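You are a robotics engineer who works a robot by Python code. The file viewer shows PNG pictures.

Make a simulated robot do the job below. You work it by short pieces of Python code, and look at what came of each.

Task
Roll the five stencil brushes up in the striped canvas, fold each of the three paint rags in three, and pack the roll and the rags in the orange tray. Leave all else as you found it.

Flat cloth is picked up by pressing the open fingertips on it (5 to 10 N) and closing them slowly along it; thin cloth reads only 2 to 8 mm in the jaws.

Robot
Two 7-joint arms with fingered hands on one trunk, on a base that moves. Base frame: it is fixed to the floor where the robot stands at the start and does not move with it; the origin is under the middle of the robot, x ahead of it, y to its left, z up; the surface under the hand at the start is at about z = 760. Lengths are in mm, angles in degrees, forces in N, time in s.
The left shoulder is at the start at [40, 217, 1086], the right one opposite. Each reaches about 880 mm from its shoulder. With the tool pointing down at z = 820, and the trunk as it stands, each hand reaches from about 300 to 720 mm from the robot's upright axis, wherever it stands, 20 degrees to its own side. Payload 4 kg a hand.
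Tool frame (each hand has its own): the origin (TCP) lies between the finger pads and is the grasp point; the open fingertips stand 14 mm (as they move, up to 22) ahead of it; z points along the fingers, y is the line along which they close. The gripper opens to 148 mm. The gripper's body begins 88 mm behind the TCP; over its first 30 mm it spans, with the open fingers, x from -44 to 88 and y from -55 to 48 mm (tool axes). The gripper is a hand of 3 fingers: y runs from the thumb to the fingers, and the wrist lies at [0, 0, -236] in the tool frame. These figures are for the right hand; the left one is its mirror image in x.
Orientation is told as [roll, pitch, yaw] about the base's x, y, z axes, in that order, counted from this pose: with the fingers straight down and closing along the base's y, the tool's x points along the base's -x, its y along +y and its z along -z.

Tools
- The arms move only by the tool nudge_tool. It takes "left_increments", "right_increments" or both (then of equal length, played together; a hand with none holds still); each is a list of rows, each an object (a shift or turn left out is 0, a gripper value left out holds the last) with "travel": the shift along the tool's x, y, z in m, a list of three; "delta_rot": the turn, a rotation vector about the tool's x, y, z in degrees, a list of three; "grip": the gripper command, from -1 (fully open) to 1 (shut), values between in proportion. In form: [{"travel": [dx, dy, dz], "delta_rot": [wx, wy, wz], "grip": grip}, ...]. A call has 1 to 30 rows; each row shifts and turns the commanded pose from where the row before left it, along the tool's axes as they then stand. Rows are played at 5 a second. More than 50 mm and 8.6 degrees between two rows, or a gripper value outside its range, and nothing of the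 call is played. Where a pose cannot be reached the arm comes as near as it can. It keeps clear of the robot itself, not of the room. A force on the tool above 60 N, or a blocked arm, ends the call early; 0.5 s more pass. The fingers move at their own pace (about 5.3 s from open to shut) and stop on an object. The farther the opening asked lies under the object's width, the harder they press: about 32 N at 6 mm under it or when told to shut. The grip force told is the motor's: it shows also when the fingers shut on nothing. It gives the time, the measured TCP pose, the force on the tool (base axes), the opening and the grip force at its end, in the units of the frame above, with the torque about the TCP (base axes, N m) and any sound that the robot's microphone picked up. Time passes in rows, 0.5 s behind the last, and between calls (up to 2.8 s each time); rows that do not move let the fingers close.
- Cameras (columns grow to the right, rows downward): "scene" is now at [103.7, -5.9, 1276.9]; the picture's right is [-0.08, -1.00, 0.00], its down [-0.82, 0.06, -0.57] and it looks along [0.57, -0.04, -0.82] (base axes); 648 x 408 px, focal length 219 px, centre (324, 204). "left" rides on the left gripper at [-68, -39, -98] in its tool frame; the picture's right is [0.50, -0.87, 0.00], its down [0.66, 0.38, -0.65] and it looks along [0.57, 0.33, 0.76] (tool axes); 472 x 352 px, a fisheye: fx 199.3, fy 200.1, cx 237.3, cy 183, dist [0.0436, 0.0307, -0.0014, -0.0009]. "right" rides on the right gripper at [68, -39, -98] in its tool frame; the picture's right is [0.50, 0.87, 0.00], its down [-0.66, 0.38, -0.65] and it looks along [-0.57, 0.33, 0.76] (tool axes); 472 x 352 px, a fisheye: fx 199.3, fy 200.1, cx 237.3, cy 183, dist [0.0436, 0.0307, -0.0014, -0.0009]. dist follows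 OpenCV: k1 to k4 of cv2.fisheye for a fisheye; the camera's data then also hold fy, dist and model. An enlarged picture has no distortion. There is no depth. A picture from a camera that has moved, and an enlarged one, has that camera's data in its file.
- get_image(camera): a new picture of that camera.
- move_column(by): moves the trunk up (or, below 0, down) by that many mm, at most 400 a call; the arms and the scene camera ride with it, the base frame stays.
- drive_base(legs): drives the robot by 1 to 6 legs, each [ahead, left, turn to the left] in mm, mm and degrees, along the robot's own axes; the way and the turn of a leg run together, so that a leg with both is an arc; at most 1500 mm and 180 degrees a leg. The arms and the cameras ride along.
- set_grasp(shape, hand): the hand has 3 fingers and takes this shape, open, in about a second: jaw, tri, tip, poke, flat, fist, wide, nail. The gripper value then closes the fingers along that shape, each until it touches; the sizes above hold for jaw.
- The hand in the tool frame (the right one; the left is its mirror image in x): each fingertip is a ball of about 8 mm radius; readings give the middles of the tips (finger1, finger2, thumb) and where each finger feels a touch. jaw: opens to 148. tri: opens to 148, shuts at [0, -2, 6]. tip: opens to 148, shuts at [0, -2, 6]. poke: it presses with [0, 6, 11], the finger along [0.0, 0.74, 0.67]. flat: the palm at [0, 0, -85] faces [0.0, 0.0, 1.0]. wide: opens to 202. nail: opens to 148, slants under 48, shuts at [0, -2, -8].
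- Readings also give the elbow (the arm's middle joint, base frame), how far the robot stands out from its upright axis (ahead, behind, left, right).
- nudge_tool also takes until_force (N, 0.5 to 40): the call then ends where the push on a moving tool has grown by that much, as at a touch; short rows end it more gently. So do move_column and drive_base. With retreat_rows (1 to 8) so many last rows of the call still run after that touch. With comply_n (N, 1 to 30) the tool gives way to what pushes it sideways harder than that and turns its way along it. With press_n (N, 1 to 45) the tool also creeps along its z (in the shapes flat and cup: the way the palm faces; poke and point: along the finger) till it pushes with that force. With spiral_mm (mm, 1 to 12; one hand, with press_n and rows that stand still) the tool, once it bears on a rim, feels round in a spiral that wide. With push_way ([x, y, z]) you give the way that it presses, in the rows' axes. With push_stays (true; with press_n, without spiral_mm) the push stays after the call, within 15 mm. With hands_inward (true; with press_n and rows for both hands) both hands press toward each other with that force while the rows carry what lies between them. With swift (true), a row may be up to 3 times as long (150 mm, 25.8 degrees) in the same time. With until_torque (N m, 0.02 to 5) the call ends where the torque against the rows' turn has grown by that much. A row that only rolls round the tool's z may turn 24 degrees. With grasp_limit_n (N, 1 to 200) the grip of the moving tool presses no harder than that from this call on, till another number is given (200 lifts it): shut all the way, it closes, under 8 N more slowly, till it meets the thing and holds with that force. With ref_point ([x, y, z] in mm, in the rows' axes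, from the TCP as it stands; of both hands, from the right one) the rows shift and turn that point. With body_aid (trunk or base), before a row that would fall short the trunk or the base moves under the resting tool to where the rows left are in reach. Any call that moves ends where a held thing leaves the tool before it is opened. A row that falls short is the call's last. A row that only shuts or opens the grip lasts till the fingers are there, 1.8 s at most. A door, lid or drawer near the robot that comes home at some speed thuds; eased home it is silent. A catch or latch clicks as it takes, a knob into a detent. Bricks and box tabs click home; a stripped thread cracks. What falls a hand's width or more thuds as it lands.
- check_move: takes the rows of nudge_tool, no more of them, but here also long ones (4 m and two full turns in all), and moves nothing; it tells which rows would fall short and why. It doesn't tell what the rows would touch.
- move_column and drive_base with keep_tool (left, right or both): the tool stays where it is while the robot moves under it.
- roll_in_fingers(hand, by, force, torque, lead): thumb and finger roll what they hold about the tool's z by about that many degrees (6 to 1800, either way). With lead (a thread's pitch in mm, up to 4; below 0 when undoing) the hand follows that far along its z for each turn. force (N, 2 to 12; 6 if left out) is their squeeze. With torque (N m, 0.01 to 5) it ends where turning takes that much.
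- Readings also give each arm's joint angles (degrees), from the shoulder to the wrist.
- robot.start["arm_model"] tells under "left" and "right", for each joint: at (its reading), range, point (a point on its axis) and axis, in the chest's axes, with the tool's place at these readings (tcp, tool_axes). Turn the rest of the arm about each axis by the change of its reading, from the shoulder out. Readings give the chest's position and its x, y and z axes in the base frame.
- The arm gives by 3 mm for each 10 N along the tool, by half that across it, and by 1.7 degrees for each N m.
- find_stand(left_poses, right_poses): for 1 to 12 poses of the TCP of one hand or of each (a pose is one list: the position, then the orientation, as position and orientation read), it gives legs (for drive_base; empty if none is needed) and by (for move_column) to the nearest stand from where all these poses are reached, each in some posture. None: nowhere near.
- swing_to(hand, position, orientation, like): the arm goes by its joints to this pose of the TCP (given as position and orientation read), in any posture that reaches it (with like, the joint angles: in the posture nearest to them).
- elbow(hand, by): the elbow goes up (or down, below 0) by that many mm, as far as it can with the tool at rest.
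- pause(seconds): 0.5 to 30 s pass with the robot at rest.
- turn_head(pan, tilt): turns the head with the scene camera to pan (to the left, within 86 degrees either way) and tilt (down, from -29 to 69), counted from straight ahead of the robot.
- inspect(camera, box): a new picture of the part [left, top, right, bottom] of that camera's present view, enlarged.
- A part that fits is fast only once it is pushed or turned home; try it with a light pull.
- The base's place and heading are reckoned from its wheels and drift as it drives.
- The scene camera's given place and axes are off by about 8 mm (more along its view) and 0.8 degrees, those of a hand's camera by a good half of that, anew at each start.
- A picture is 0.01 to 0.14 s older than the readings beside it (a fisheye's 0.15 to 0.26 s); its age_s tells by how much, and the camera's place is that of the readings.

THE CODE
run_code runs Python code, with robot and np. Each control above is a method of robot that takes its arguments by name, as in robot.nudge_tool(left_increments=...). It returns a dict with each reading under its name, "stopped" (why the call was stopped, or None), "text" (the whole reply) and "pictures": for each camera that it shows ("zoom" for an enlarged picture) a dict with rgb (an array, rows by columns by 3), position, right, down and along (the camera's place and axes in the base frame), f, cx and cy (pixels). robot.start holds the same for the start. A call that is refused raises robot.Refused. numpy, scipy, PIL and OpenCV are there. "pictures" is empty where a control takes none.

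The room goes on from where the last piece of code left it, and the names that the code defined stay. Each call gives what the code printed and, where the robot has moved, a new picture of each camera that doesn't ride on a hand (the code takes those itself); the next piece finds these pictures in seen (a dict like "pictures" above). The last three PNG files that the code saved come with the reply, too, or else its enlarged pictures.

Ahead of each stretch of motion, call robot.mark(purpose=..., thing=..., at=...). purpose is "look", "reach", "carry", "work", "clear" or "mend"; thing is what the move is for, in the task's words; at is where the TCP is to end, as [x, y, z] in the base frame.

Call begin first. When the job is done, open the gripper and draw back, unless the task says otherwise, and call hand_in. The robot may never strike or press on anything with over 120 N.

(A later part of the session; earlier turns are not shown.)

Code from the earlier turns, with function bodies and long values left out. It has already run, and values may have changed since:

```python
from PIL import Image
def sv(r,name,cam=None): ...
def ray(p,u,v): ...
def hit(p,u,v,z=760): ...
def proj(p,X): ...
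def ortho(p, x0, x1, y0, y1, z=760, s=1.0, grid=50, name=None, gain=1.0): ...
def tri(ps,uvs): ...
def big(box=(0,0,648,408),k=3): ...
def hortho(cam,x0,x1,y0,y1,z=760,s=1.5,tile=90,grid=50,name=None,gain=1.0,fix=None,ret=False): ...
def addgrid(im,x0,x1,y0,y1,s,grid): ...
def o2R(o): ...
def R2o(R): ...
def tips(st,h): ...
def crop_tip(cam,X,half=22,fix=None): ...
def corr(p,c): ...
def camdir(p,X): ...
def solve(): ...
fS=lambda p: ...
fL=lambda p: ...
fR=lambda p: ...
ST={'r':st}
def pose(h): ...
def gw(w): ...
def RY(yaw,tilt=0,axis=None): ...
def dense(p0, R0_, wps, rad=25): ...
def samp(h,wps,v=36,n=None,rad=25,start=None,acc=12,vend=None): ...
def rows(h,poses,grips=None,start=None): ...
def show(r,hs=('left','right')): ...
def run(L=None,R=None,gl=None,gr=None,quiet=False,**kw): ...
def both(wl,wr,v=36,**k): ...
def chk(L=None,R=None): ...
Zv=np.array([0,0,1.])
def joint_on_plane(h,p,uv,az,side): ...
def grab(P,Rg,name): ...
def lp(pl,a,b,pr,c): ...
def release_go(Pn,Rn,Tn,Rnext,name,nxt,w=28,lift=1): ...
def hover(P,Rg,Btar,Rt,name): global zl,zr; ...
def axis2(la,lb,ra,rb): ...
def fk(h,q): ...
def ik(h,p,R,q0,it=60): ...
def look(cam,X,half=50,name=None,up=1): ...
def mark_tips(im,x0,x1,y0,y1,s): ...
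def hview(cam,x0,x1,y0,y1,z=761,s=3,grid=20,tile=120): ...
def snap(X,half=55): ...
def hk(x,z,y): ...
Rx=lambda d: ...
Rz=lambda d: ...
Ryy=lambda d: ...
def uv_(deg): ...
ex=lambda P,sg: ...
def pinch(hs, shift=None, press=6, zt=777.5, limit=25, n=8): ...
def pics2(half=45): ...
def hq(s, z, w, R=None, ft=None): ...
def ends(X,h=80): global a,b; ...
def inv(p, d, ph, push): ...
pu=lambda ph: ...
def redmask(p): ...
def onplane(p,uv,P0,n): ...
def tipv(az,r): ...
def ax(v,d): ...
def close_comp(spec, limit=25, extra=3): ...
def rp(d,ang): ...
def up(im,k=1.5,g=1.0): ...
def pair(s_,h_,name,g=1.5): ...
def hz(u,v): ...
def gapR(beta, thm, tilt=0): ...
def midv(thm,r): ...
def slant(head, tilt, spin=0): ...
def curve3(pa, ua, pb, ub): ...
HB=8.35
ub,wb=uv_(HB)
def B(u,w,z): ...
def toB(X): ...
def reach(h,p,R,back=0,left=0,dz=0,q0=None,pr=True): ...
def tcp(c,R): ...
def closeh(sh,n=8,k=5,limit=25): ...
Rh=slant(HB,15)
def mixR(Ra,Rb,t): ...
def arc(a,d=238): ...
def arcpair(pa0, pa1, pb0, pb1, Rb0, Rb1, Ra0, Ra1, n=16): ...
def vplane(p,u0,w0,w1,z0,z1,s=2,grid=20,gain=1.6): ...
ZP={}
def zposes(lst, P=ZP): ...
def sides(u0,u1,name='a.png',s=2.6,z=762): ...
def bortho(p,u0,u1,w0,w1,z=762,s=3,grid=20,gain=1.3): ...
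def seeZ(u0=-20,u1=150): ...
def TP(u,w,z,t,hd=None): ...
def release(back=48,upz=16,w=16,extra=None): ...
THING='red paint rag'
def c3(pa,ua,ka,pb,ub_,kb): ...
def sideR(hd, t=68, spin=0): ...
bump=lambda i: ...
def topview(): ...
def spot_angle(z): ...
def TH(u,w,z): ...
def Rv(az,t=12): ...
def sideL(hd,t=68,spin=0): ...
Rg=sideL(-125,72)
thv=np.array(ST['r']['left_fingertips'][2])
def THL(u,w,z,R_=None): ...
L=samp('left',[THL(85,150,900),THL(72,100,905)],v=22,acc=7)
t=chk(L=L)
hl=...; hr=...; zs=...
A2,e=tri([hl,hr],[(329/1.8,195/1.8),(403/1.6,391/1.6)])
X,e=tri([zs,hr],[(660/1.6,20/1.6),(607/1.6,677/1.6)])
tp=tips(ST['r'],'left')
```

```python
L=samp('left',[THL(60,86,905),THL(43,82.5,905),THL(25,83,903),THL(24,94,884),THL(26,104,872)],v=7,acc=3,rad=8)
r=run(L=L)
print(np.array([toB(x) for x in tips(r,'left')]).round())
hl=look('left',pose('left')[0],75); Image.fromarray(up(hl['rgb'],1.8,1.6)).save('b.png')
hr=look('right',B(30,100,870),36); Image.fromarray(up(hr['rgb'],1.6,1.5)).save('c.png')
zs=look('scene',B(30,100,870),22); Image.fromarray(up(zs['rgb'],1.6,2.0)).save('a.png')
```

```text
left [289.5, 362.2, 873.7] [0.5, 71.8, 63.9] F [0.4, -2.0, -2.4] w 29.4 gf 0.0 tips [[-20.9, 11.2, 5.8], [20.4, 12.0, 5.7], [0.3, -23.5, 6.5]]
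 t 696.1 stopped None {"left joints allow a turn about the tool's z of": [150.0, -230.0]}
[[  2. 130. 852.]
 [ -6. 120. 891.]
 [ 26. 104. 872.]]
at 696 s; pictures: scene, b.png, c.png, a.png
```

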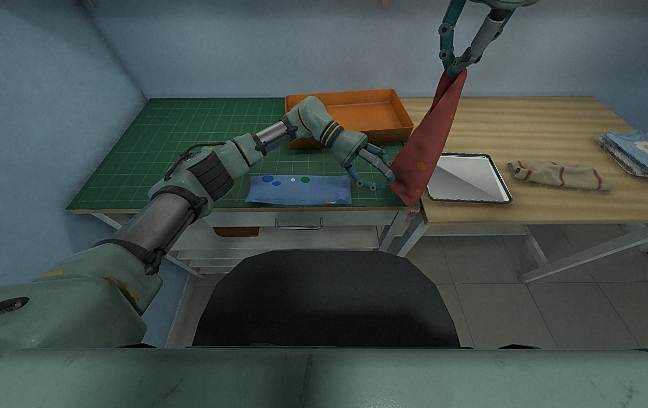

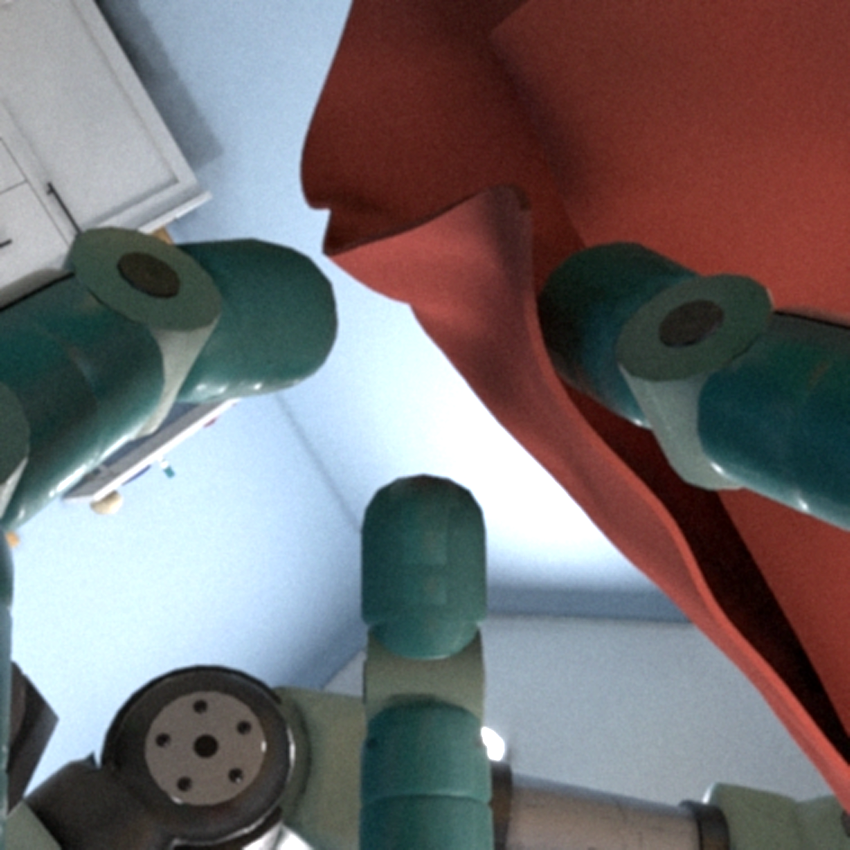

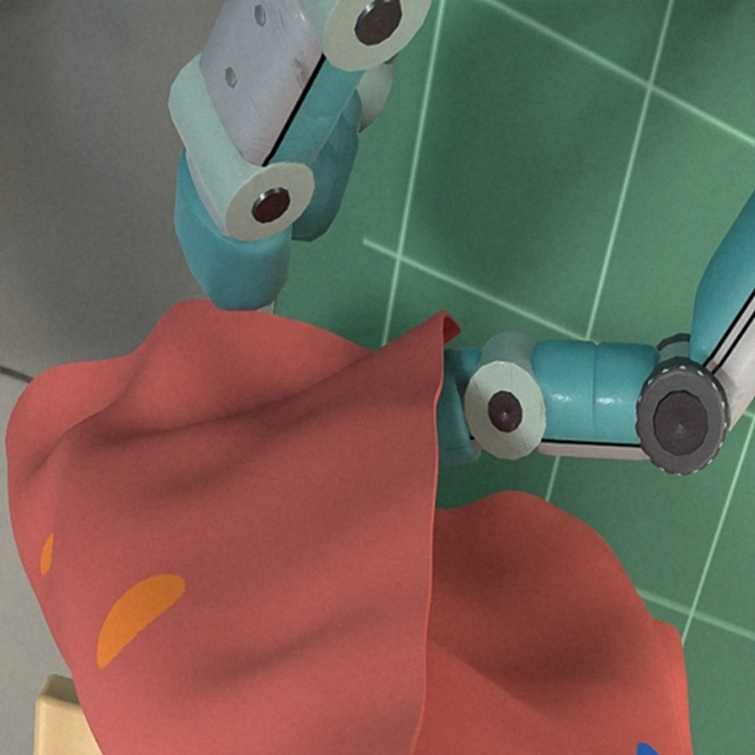

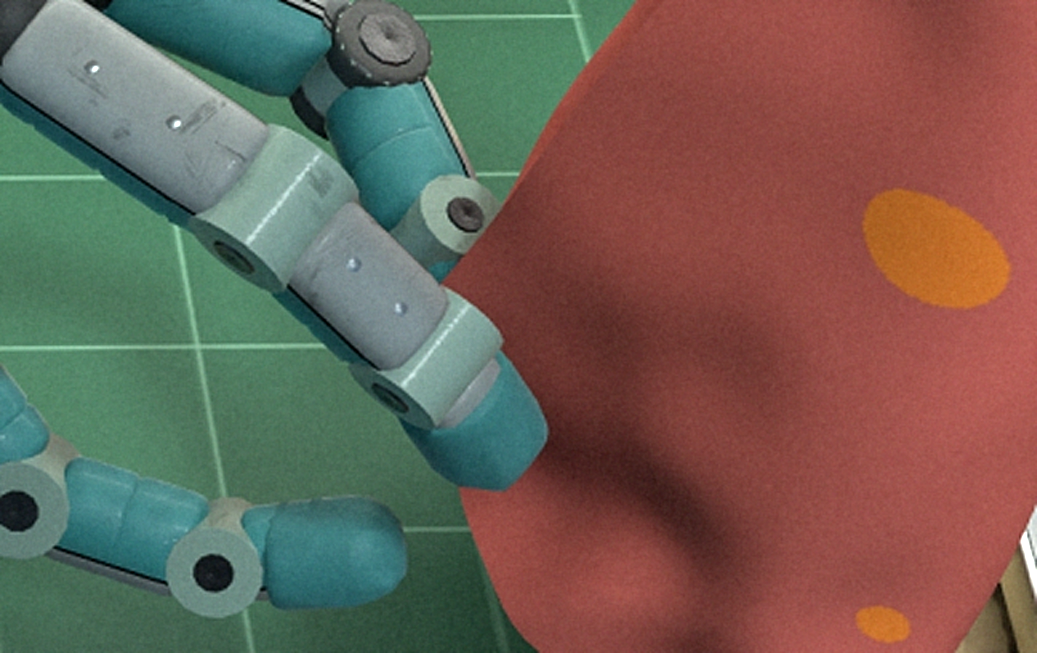

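```python
L=samp('left',[THL(14,96,873)],n=3)
r=run(L=L,quiet=True)
hl=look('left',pose('left')[0],75); hr=look('right',B(22,100,870),30)
Image.fromarray(np.hstack([up(hl['rgb'],1.45,1.6),up(hr['rgb'],1.45,1.5)])).save('a.png')
print((proj(hr,tips(r,'left'))*1.45+[684,0]).round())
```

```text
[[ 893.  156.]
 [ 825.  225.]
 [1010.  406.]]
at 697 s; pictures: scene, a.png
```

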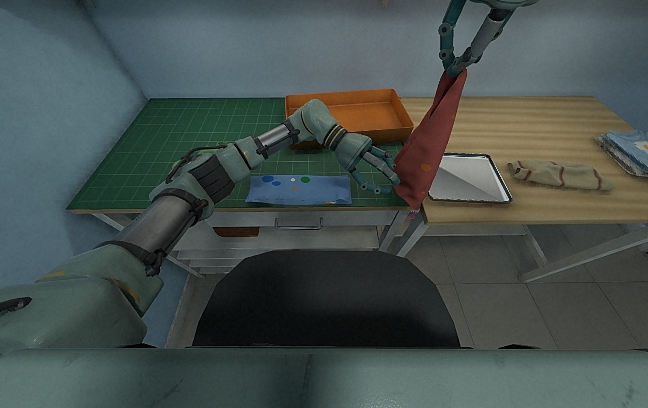

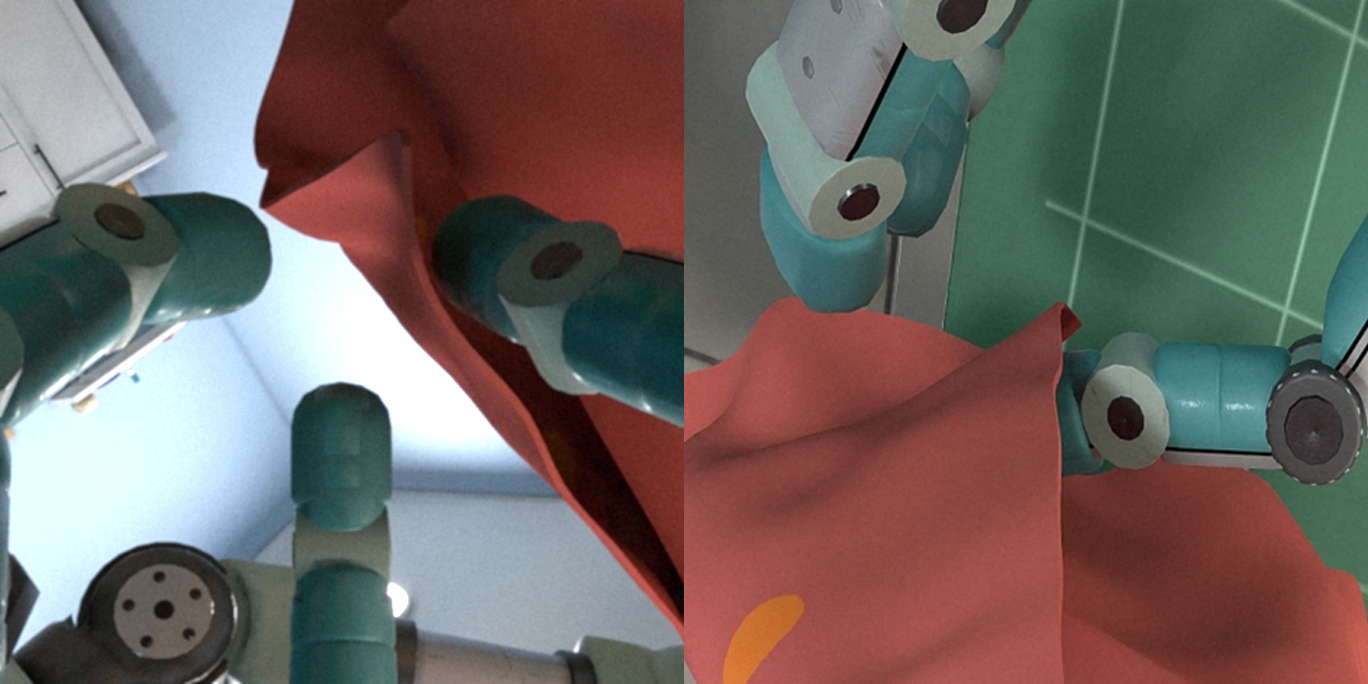

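```python
L=samp('left',[THL(25,89,873),THL(18,79,871)],v=5,acc=3,rad=4)
r=run(L=L,quiet=True)
hl=look('left',pose('left')[0],75); hr=look('right',B(18,92,870),30)
Image.fromarray(np.hstack([up(hl['rgb'],1.45,1.6),up(hr['rgb'],1.45,1.5)])).save('a.png')
print((proj(hr,tips(r,'left'))*1.45+[684,0]).round())
```

```text
[[ 925.  231.]
 [ 860.  310.]
 [1038.  468.]]
at 699 s; pictures: scene, a.png
```

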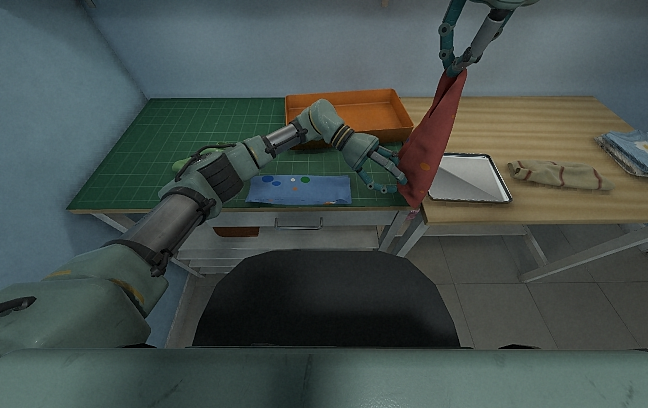

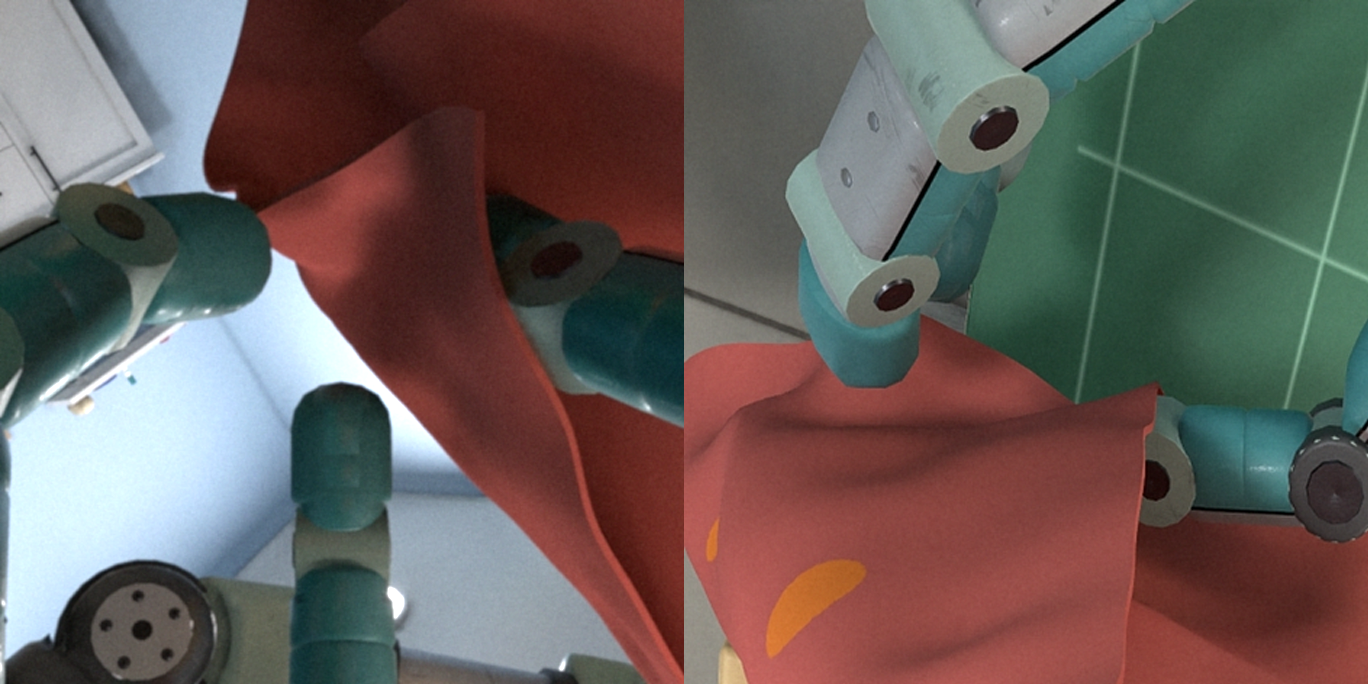

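```python
r=closeh({'left':2*ub-1*wb-2*Zv},n=8,k=4,limit=25)
hl=look('left',pose('left')[0],75); hr=look('right',B(10,92,870),30)
Image.fromarray(np.hstack([up(hl['rgb'],1.45,1.6),up(hr['rgb'],1.45,1.5)])).save('a.png')
print(np.linalg.norm(tips(r,'left').mean(0)-tips(r,'right').mean(0)),r['right_fingertips'])
```

```text
left [286.5, 334.7, 871.1] [-0.1, 72.2, 63.3] F [0.4, -2.8, -2.1] w 0.0 gf 24.4 tips [[-3.7, 4.3, 7.9], [7.0, 4.0, 7.8], [0.3, -8.6, 8.3]]
 t 702.3 stopped None {'left_mean force': [0.2, -2.68, -2.15], 'right_mean force': [0.13, -1.08, -0.48], "left joints allow a turn about the tool's z of": [150.0, -230.0]}
237.43039471855604 [[3.2, 4.2, 5.9], [-6.8, 4.3, 7.6], [0.3, -6.3, 6.6]]
at 702 s; pictures: scene, a.png
```

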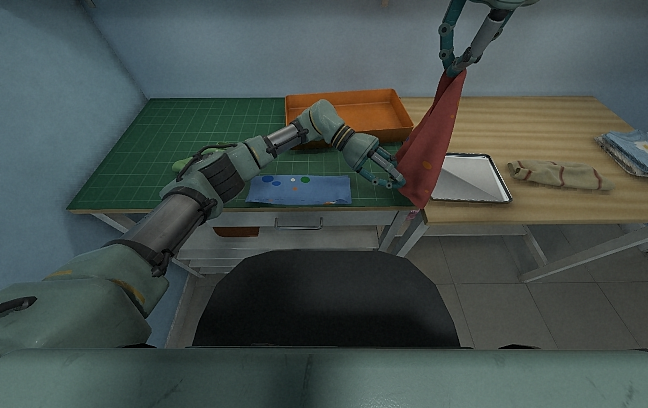

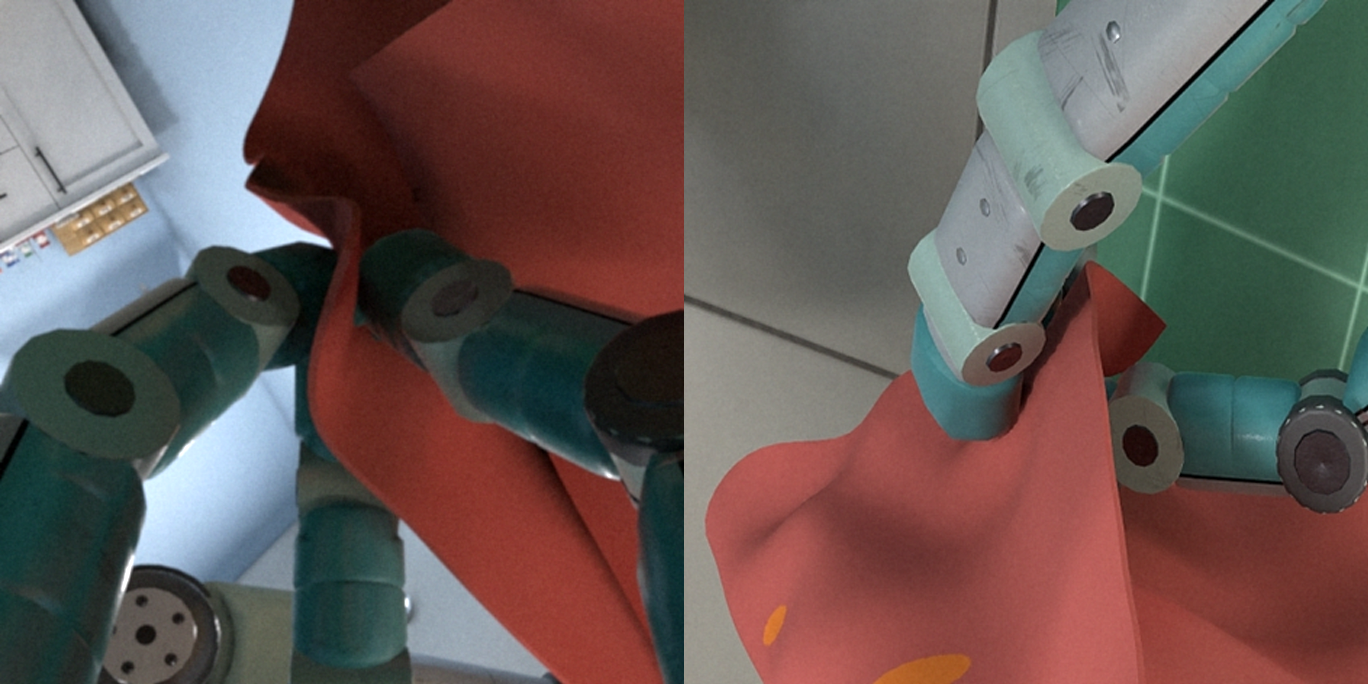

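```python
pl,Rl0=pose('left'); pr,Rr0=pose('right')
RhR=Rv(15,15)
R,L=arcpair(pr,B(160,35,1105),pl,B(160,277,1105),Rl0,Rh,Rr0,RhR,n=26)
bump=lambda i:Zv*45*np.sin(np.pi*min(1,(i+1)/26)**0.6)
L=[(p+bump(i),Q) for i,(p,Q) in enumerate(L)]; R=[(p+bump(i),Q) for i,(p,Q) in enumerate(R)]
print([round(np.linalg.norm((a[0]+7*a[1][:,2])-(b[0]+7*b[1][:,2]))) for a,b in zip(L,R)])
t=chk(L,R)
if 'every row' in t:
    robot.mark(purpose='work',thing=THING,at=[float(x) for x in L[-1][0]])
    r=run(L,R)
    z2_=look('scene',B(160,155,970),76); hl=look('left',B(160,280,900),55); hr=look('right',B(160,30,900),55)
    Image.fromarray(vplane(z2_,161,-30,340,770,1140,2.2,gain=1.9)).save('a.png')
    Image.fromarray(np.hstack([up(hl['rgb'],1.4,1.2),up(hr['rgb'],1.4,1.2)])).save('b.png')
```

```text
[237, 237, 236, 235, 234, 233, 232, 232, 231, 231, 230, 230, 231, 231, 231, 232, 233, 234, 235, 236, 238, 239, 240, 241, 242, 242]
every row is in reach
left fingertips at the last pose, as now bent (base frame): [[413.0, 539.0, 1097.0], [415.0, 528.0, 1096.0], [426.0, 536.0, 1100.0]]
right fingertips at the last pose, as now bent (base frame): [[449.0, 293.0, 1099.0], [445.0, 302.0, 1097.0], [457.0, 300.0, 1100.0]]
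left [415.7, 534.6, 1105.4] [-15.1, -0.4, 97.9] F [-0.4, -1.5, -1.6] w 0.0 gf 25.4 tips [[-4.4, 4.8, 7.7], [6.1, 4.9, 7.4], [0.3, -8.6, 8.3]]
right [450.2, 297.0, 1105.7] [-14.7, 3.9, 113.0] F [-0.2, 0.4, 1.3] w 0.0 gf 25.6 tips [[-23.2, 4.5, -7.6], [2.4, -18.7, -3.3], [-0.3, 14.9, -3.6]]
 t 708.9 stopped None {"left joints allow a turn about the tool's z of": [190.0, -160.0], "right joints allow a turn about the tool's z of": [180.0, -160.0]}
at 709 s; pictures: scene, a.png, b.png
```

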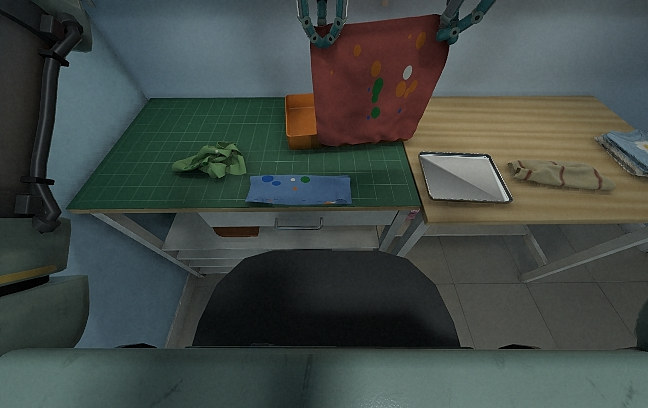

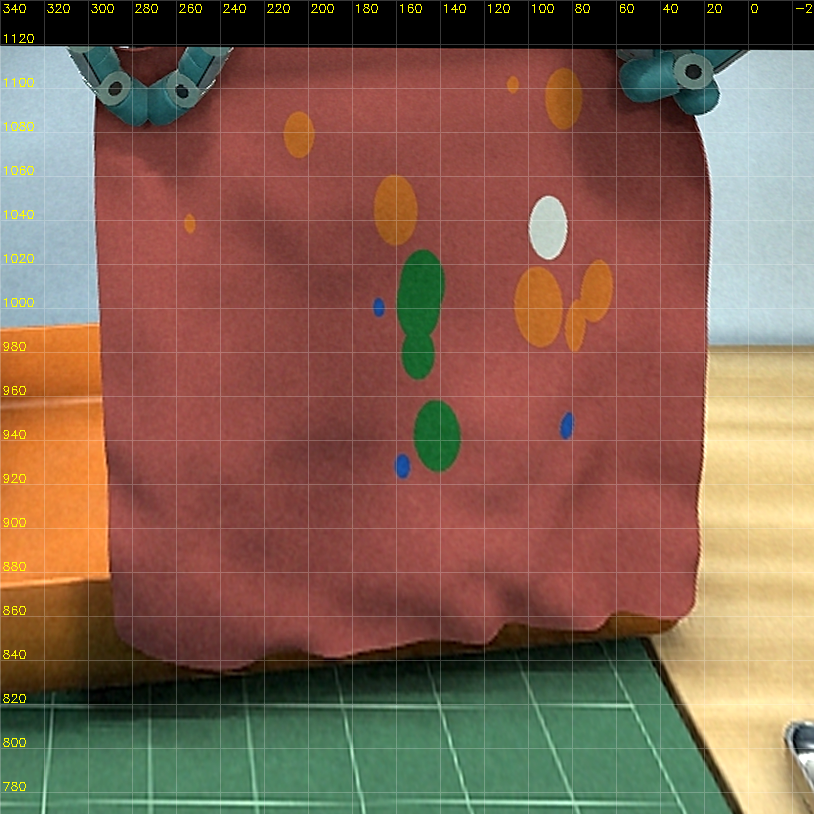

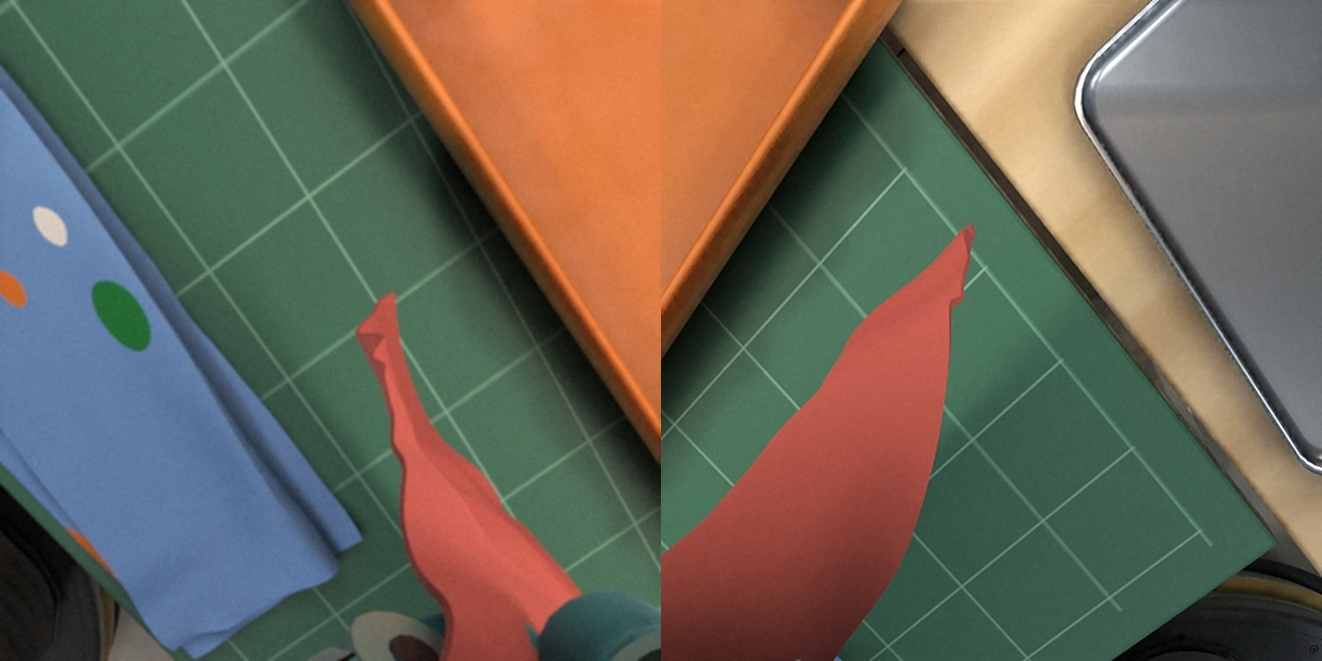

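```python
def vuv(w,z,u0=161): return tuple(proj(z2_,B(u0,w,z))[0])
for nm,a_,p_,uv in [('BL',(287,852),hl,(393/1.4,293/1.4)),('BLf',(287,852),hl,(358/1.4,330/1.4)),('BR',(25,863),hr,((972-661)/1.4,226/1.4))]:
    X,e=tri([z2_,p_],[vuv(*a_),uv]); print(nm,toB(X).round(),e)
print([toB(tips(ST['r'],h).mean(0)).round() for h in ('left','right')])
z6=fS(robot.inspect(camera='scene',box=[295,0,485,70])['pictures']['zoom']); Image.fromarray(vplane(z6,161,-20,330,1060,1140,3.2,gain=1.9)).save('a.png')
```

```text
BL [183. 286. 834.] [array([ 1.4, -0.3]), array([-2.3, -2.7])]
BLf [166. 285. 848.] [array([ 1.6, -0.4]), array([-2.6, -3. ])]
BR [192.   9. 837.] [array([0.4, 0.2]), array([-0.9,  0.3])]
[array([ 162.,  275., 1098.]), array([ 157.,   42., 1110.])]
at 709 s; pictures: a.png
```

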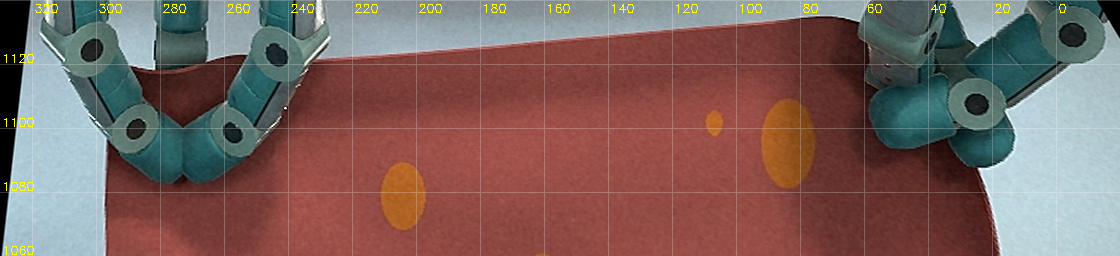

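```python
ZP.update(wl=283,wr=40,hl=269,hr=263)
def zposes(lst,P=ZP):
    wl=[(B(u,P['wl'],767+P['hl']-d),Rv(P.get('sl',0),t)) for u,d,t in lst]
    wr=[(B(u,P['wr'],767+P['hr']-d),Rv(P.get('sr',0),t)) for u,d,t in lst]
    return wl,wr
ZP['sr']=15
wl,wr=zposes([(165,-30,18),(205,-16,20),(207,-3,20),(160,7,18),(108,24,15),(42,92,12)])
L,R=both(wl,wr,v=14,acc=5,rad=14); print(len(L))
t=chk(L,R)
if 'every row' in t:
    r=run(L,R)
    a=look('left',B(160,220,765),100); b=look('right',B(160,90,765),100)
    Image.fromarray(np.hstack([bortho(a,80,260,150,330,s=3.6),bortho(b,80,260,-20,160,s=3.6)])).save('a.png')
```

```text
25
every row is in reach
left fingertips at the last pose, as now bent (base frame): [[294.0, 528.0, 935.0], [296.0, 518.0, 935.0], [308.0, 526.0, 938.0]]
right fingertips at the last pose, as now bent (base frame): [[319.0, 305.0, 944.0], [349.0, 290.0, 944.0], [319.0, 279.0, 938.0]]
left [297.5, 524.4, 943.5] [-12.0, 0.1, 98.4] F [1.0, -1.9, -0.9] w 0.0 gf 25.0 tips [[-4.4, 4.8, 7.7], [6.1, 4.9, 7.4], [0.3, -8.6, 8.3]]
right [332.5, 284.7, 937.4] [-11.8, 3.3, 112.9] F [-0.4, 0.8, 0.0] w 0.0 gf 25.1 tips [[-23.2, 4.5, -7.6], [2.4, -18.7, -3.3], [-0.3, 14.9, -3.6]]
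 t 714.9 stopped None {"left joints allow a turn about the tool's z of": [230.0, -140.0], "right joints allow a turn about the tool's z of": [150.0, -200.0]}
at 718 s; pictures: scene, a.png
```

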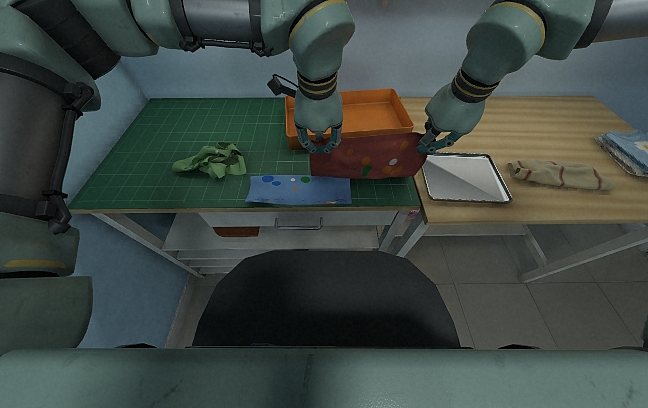

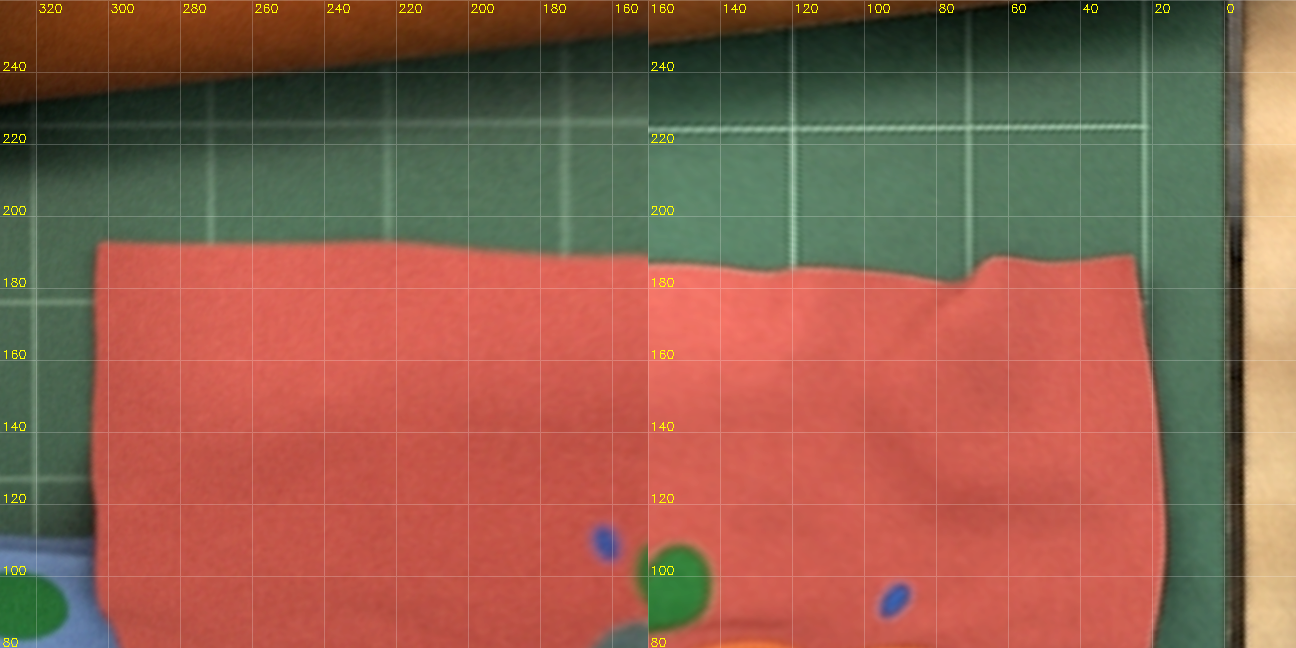

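```python
wl,wr=zposes([(130,45,15),(185,-12,20),(222,-12,22),(220,-3,22),(188,6,20),(150,28,17),(72,92,13)])
L,R=both(wl,wr,v=18,acc=6,rad=12); print(len(L))
t=chk(L,R)
if 'every row' in t:
    robot.mark(purpose='mend',thing=THING,at=[float(x) for x in L[-1][0]])
    r=run(L,R)
    a=look('left',B(170,220,765),100); b=look('right',B(170,90,765),100)
    Image.fromarray(np.hstack([bortho(a,80,260,150,330,s=3.6),bortho(b,80,260,-20,160,s=3.6)])).save('a.png')
```

```text
26
every row is in reach
left fingertips at the last pose, as now bent (base frame): [[324.0, 533.0, 935.0], [325.0, 523.0, 935.0], [338.0, 531.0, 938.0]]
right fingertips at the last pose, as now bent (base frame): [[348.0, 309.0, 944.0], [379.0, 295.0, 945.0], [348.0, 284.0, 938.0]]
left [326.8, 529.1, 944.4] [-13.1, -0.1, 98.3] F [0.9, -2.1, -0.6] w 0.0 gf 25.2 tips [[-4.4, 4.8, 7.7], [6.1, 4.9, 7.4], [0.3, -8.6, 8.3]]
right [362.5, 289.0, 938.1] [-12.7, 3.1, 113.1] F [-0.1, -0.2, -0.3] w 0.0 gf 24.5 tips [[-23.2, 4.5, -7.6], [2.4, -18.7, -3.3], [-0.3, 14.9, -3.6]]
 t 726.8 stopped None {"left joints allow a turn about the tool's z of": [230.0, -150.0], "right joints allow a turn about the tool's z of": [150.0, -190.0]}
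at 729 s; pictures: scene, a.png
```

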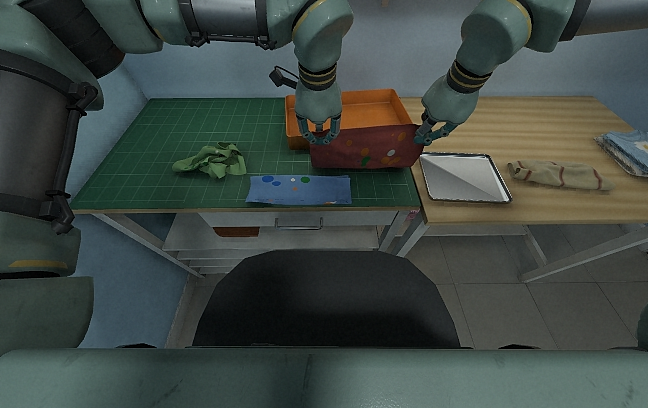

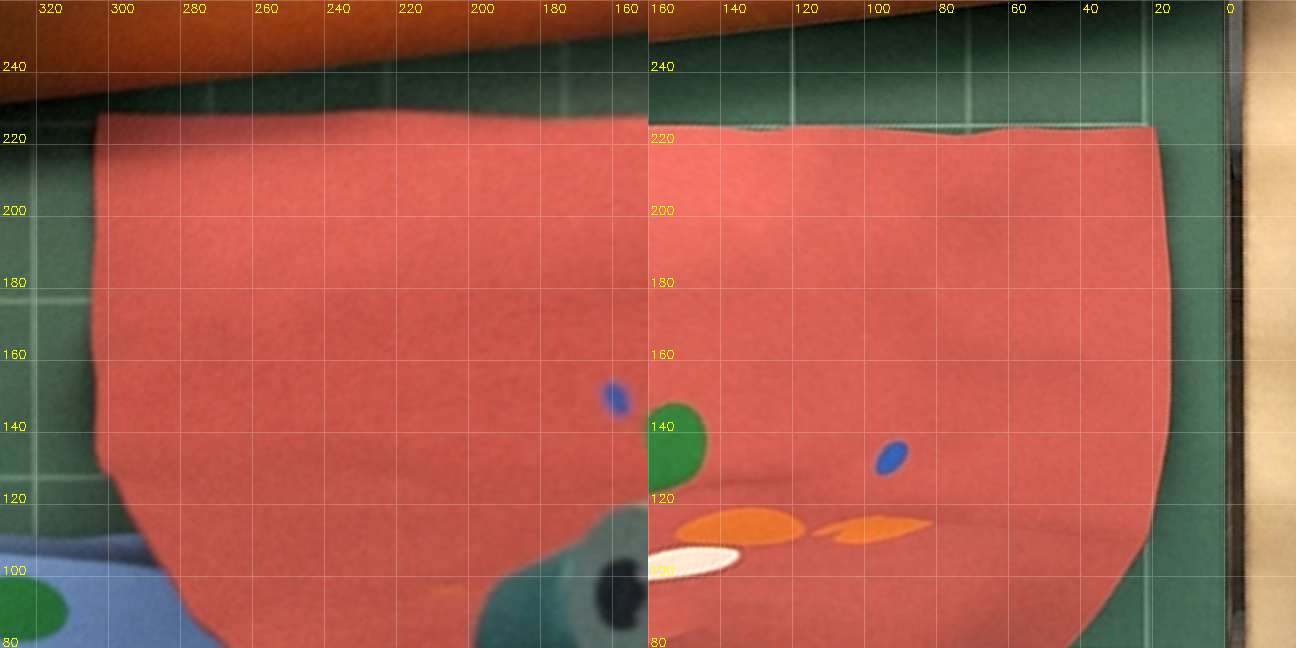

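```python
wl,wr=zposes([(56,92,13)]); L1,R1=both(wl,wr,v=8,acc=4)
wl,wr=zposes([(117,91,14),(143,99,15),(216,181,17)]); 
n=len(samp('left',wl,v=14,acc=5,rad=14,start=L1[-1]))
L=L1+samp('left',wl,v=14,acc=5,rad=14,start=L1[-1],n=n); R=R1+samp('right',wr,v=14,acc=5,rad=14,start=R1[-1],n=n)
print(len(L)); t=chk(L,R)
if 'every row' in t:
    robot.mark(purpose='work',thing=THING,at=[float(x) for x in L[-1][0]])
    r=run(L,R); zs,hl,hr=seeZ(85,255)
```

```text
22
every row is in reach
left fingertips at the last pose, as now bent (base frame): [[467.0, 555.0, 846.0], [468.0, 544.0, 845.0], [481.0, 553.0, 850.0]]
right fingertips at the last pose, as now bent (base frame): [[490.0, 329.0, 853.0], [520.0, 315.0, 857.0], [490.0, 304.0, 847.0]]
left [470.4, 550.4, 854.4] [-16.9, 0.1, 98.5] F [-0.8, -1.3, -0.2] w 0.0 gf 24.8 tips [[-4.4, 4.8, 7.7], [6.2, 6.2, 7.6], [0.3, -8.6, 8.3]]
right [504.3, 309.6, 848.5] [-16.0, 4.1, 112.8] F [-0.8, 0.1, 0.8] w 0.0 gf 24.9 tips [[-24.1, 4.5, -8.2], [2.4, -18.7, -3.3], [-0.3, 14.9, -3.6]]
 t 738.0 stopped None {"left joints allow a turn about the tool's z of": [210.0, -160.0], "right joints allow a turn about the tool's z of": [160.0, -180.0]}
at 738 s; pictures: scene, a.png, b.png, c.png
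```

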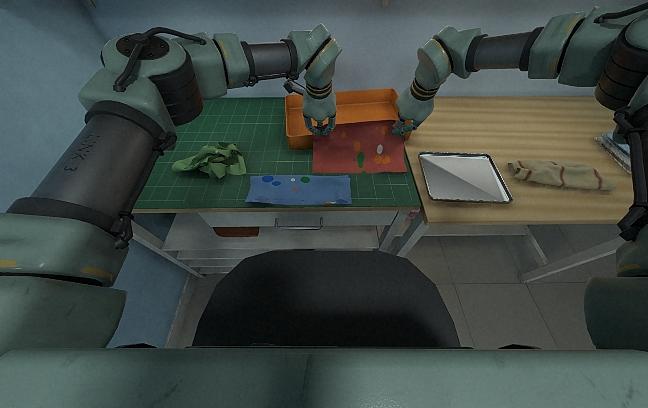

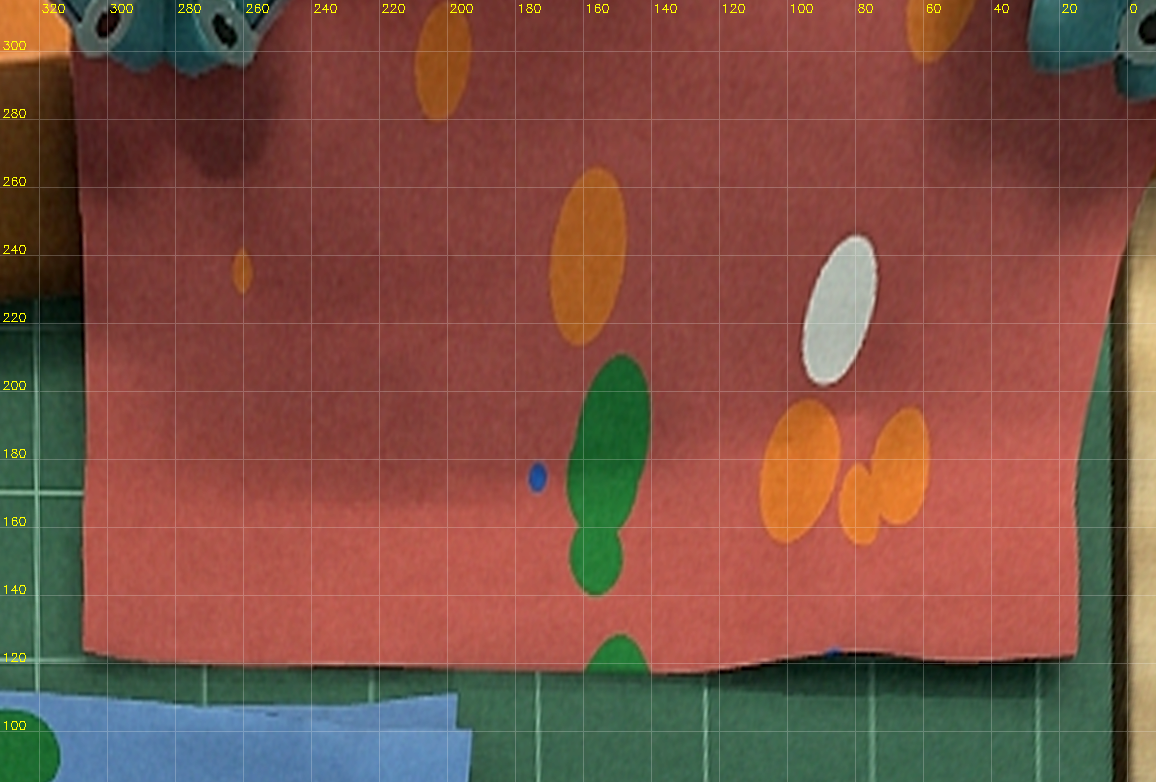

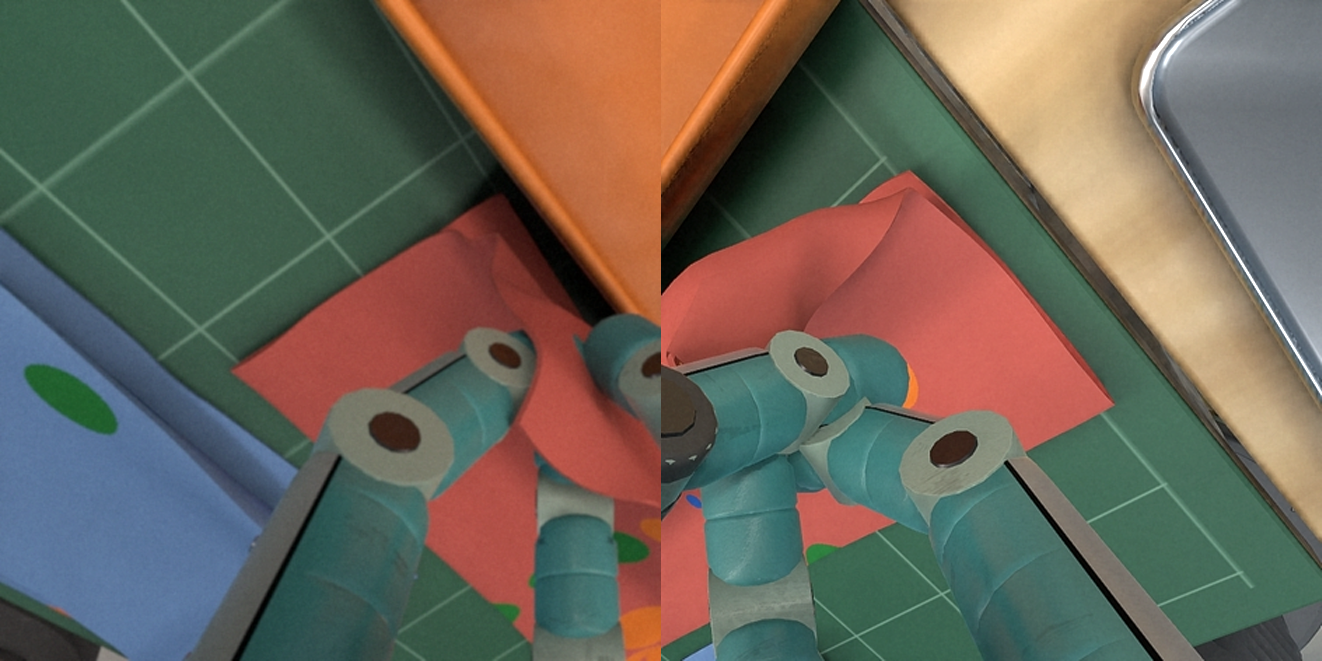

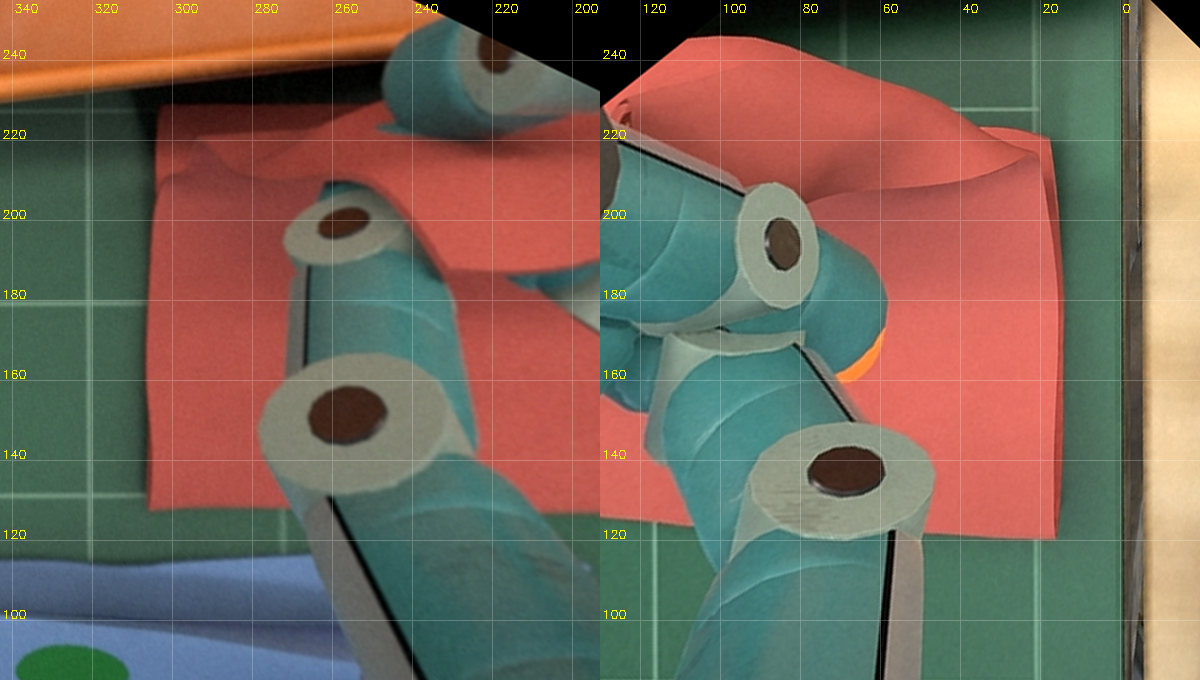

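```python
def TP(u,w,z,t,az=0):
    R=Rv(az,t); return (B(u,w,z)-7*R[:,2],R)
wl=[TP(216,284,839,17),TP(190,284,832,20),TP(167,284,813,25),TP(154,284,781,29)]
wr=[TP(217,39,833,17,15),TP(191,39,826,19,15),TP(170,39,808,22,15),TP(159,39,779,25,15)]
L,R=both(wl,wr,v=9,acc=4,rad=12); print(len(L)); t=chk(L,R)
if 'every row' in t:
    r=run(L,R); zs,hl,hr=seeZ(85,255)
```

```text
14
every row is in reach
left fingertips at the last pose, as now bent (base frame): [[404.0, 546.0, 778.0], [404.0, 536.0, 777.0], [416.0, 544.0, 785.0]]
right fingertips at the last pose, as now bent (base frame): [[431.0, 321.0, 788.0], [461.0, 305.0, 795.0], [433.0, 295.0, 781.0]]
left [403.9, 541.7, 786.7] [-28.7, 0.0, 98.2] F [-0.3, -2.9, -0.7] w 0.0 gf 25.5 tips [[-4.4, 4.8, 7.7], [6.2, 6.2, 7.6], [0.3, -8.6, 8.3]]
right [446.1, 300.5, 785.0] [-24.4, 6.5, 112.0] F [-0.4, 0.6, 1.0] w 0.0 gf 24.6 tips [[-24.1, 4.5, -8.2], [2.4, -18.7, -3.3], [-0.3, 14.9, -3.6]]
 t 741.3 stopped None {"left joints allow a turn about the tool's z of": [270.0, -120.0], "right joints allow a turn about the tool's z of": [170.0, -230.0]}
at 746 s; pictures: scene, a.png, b.png, c.png
```

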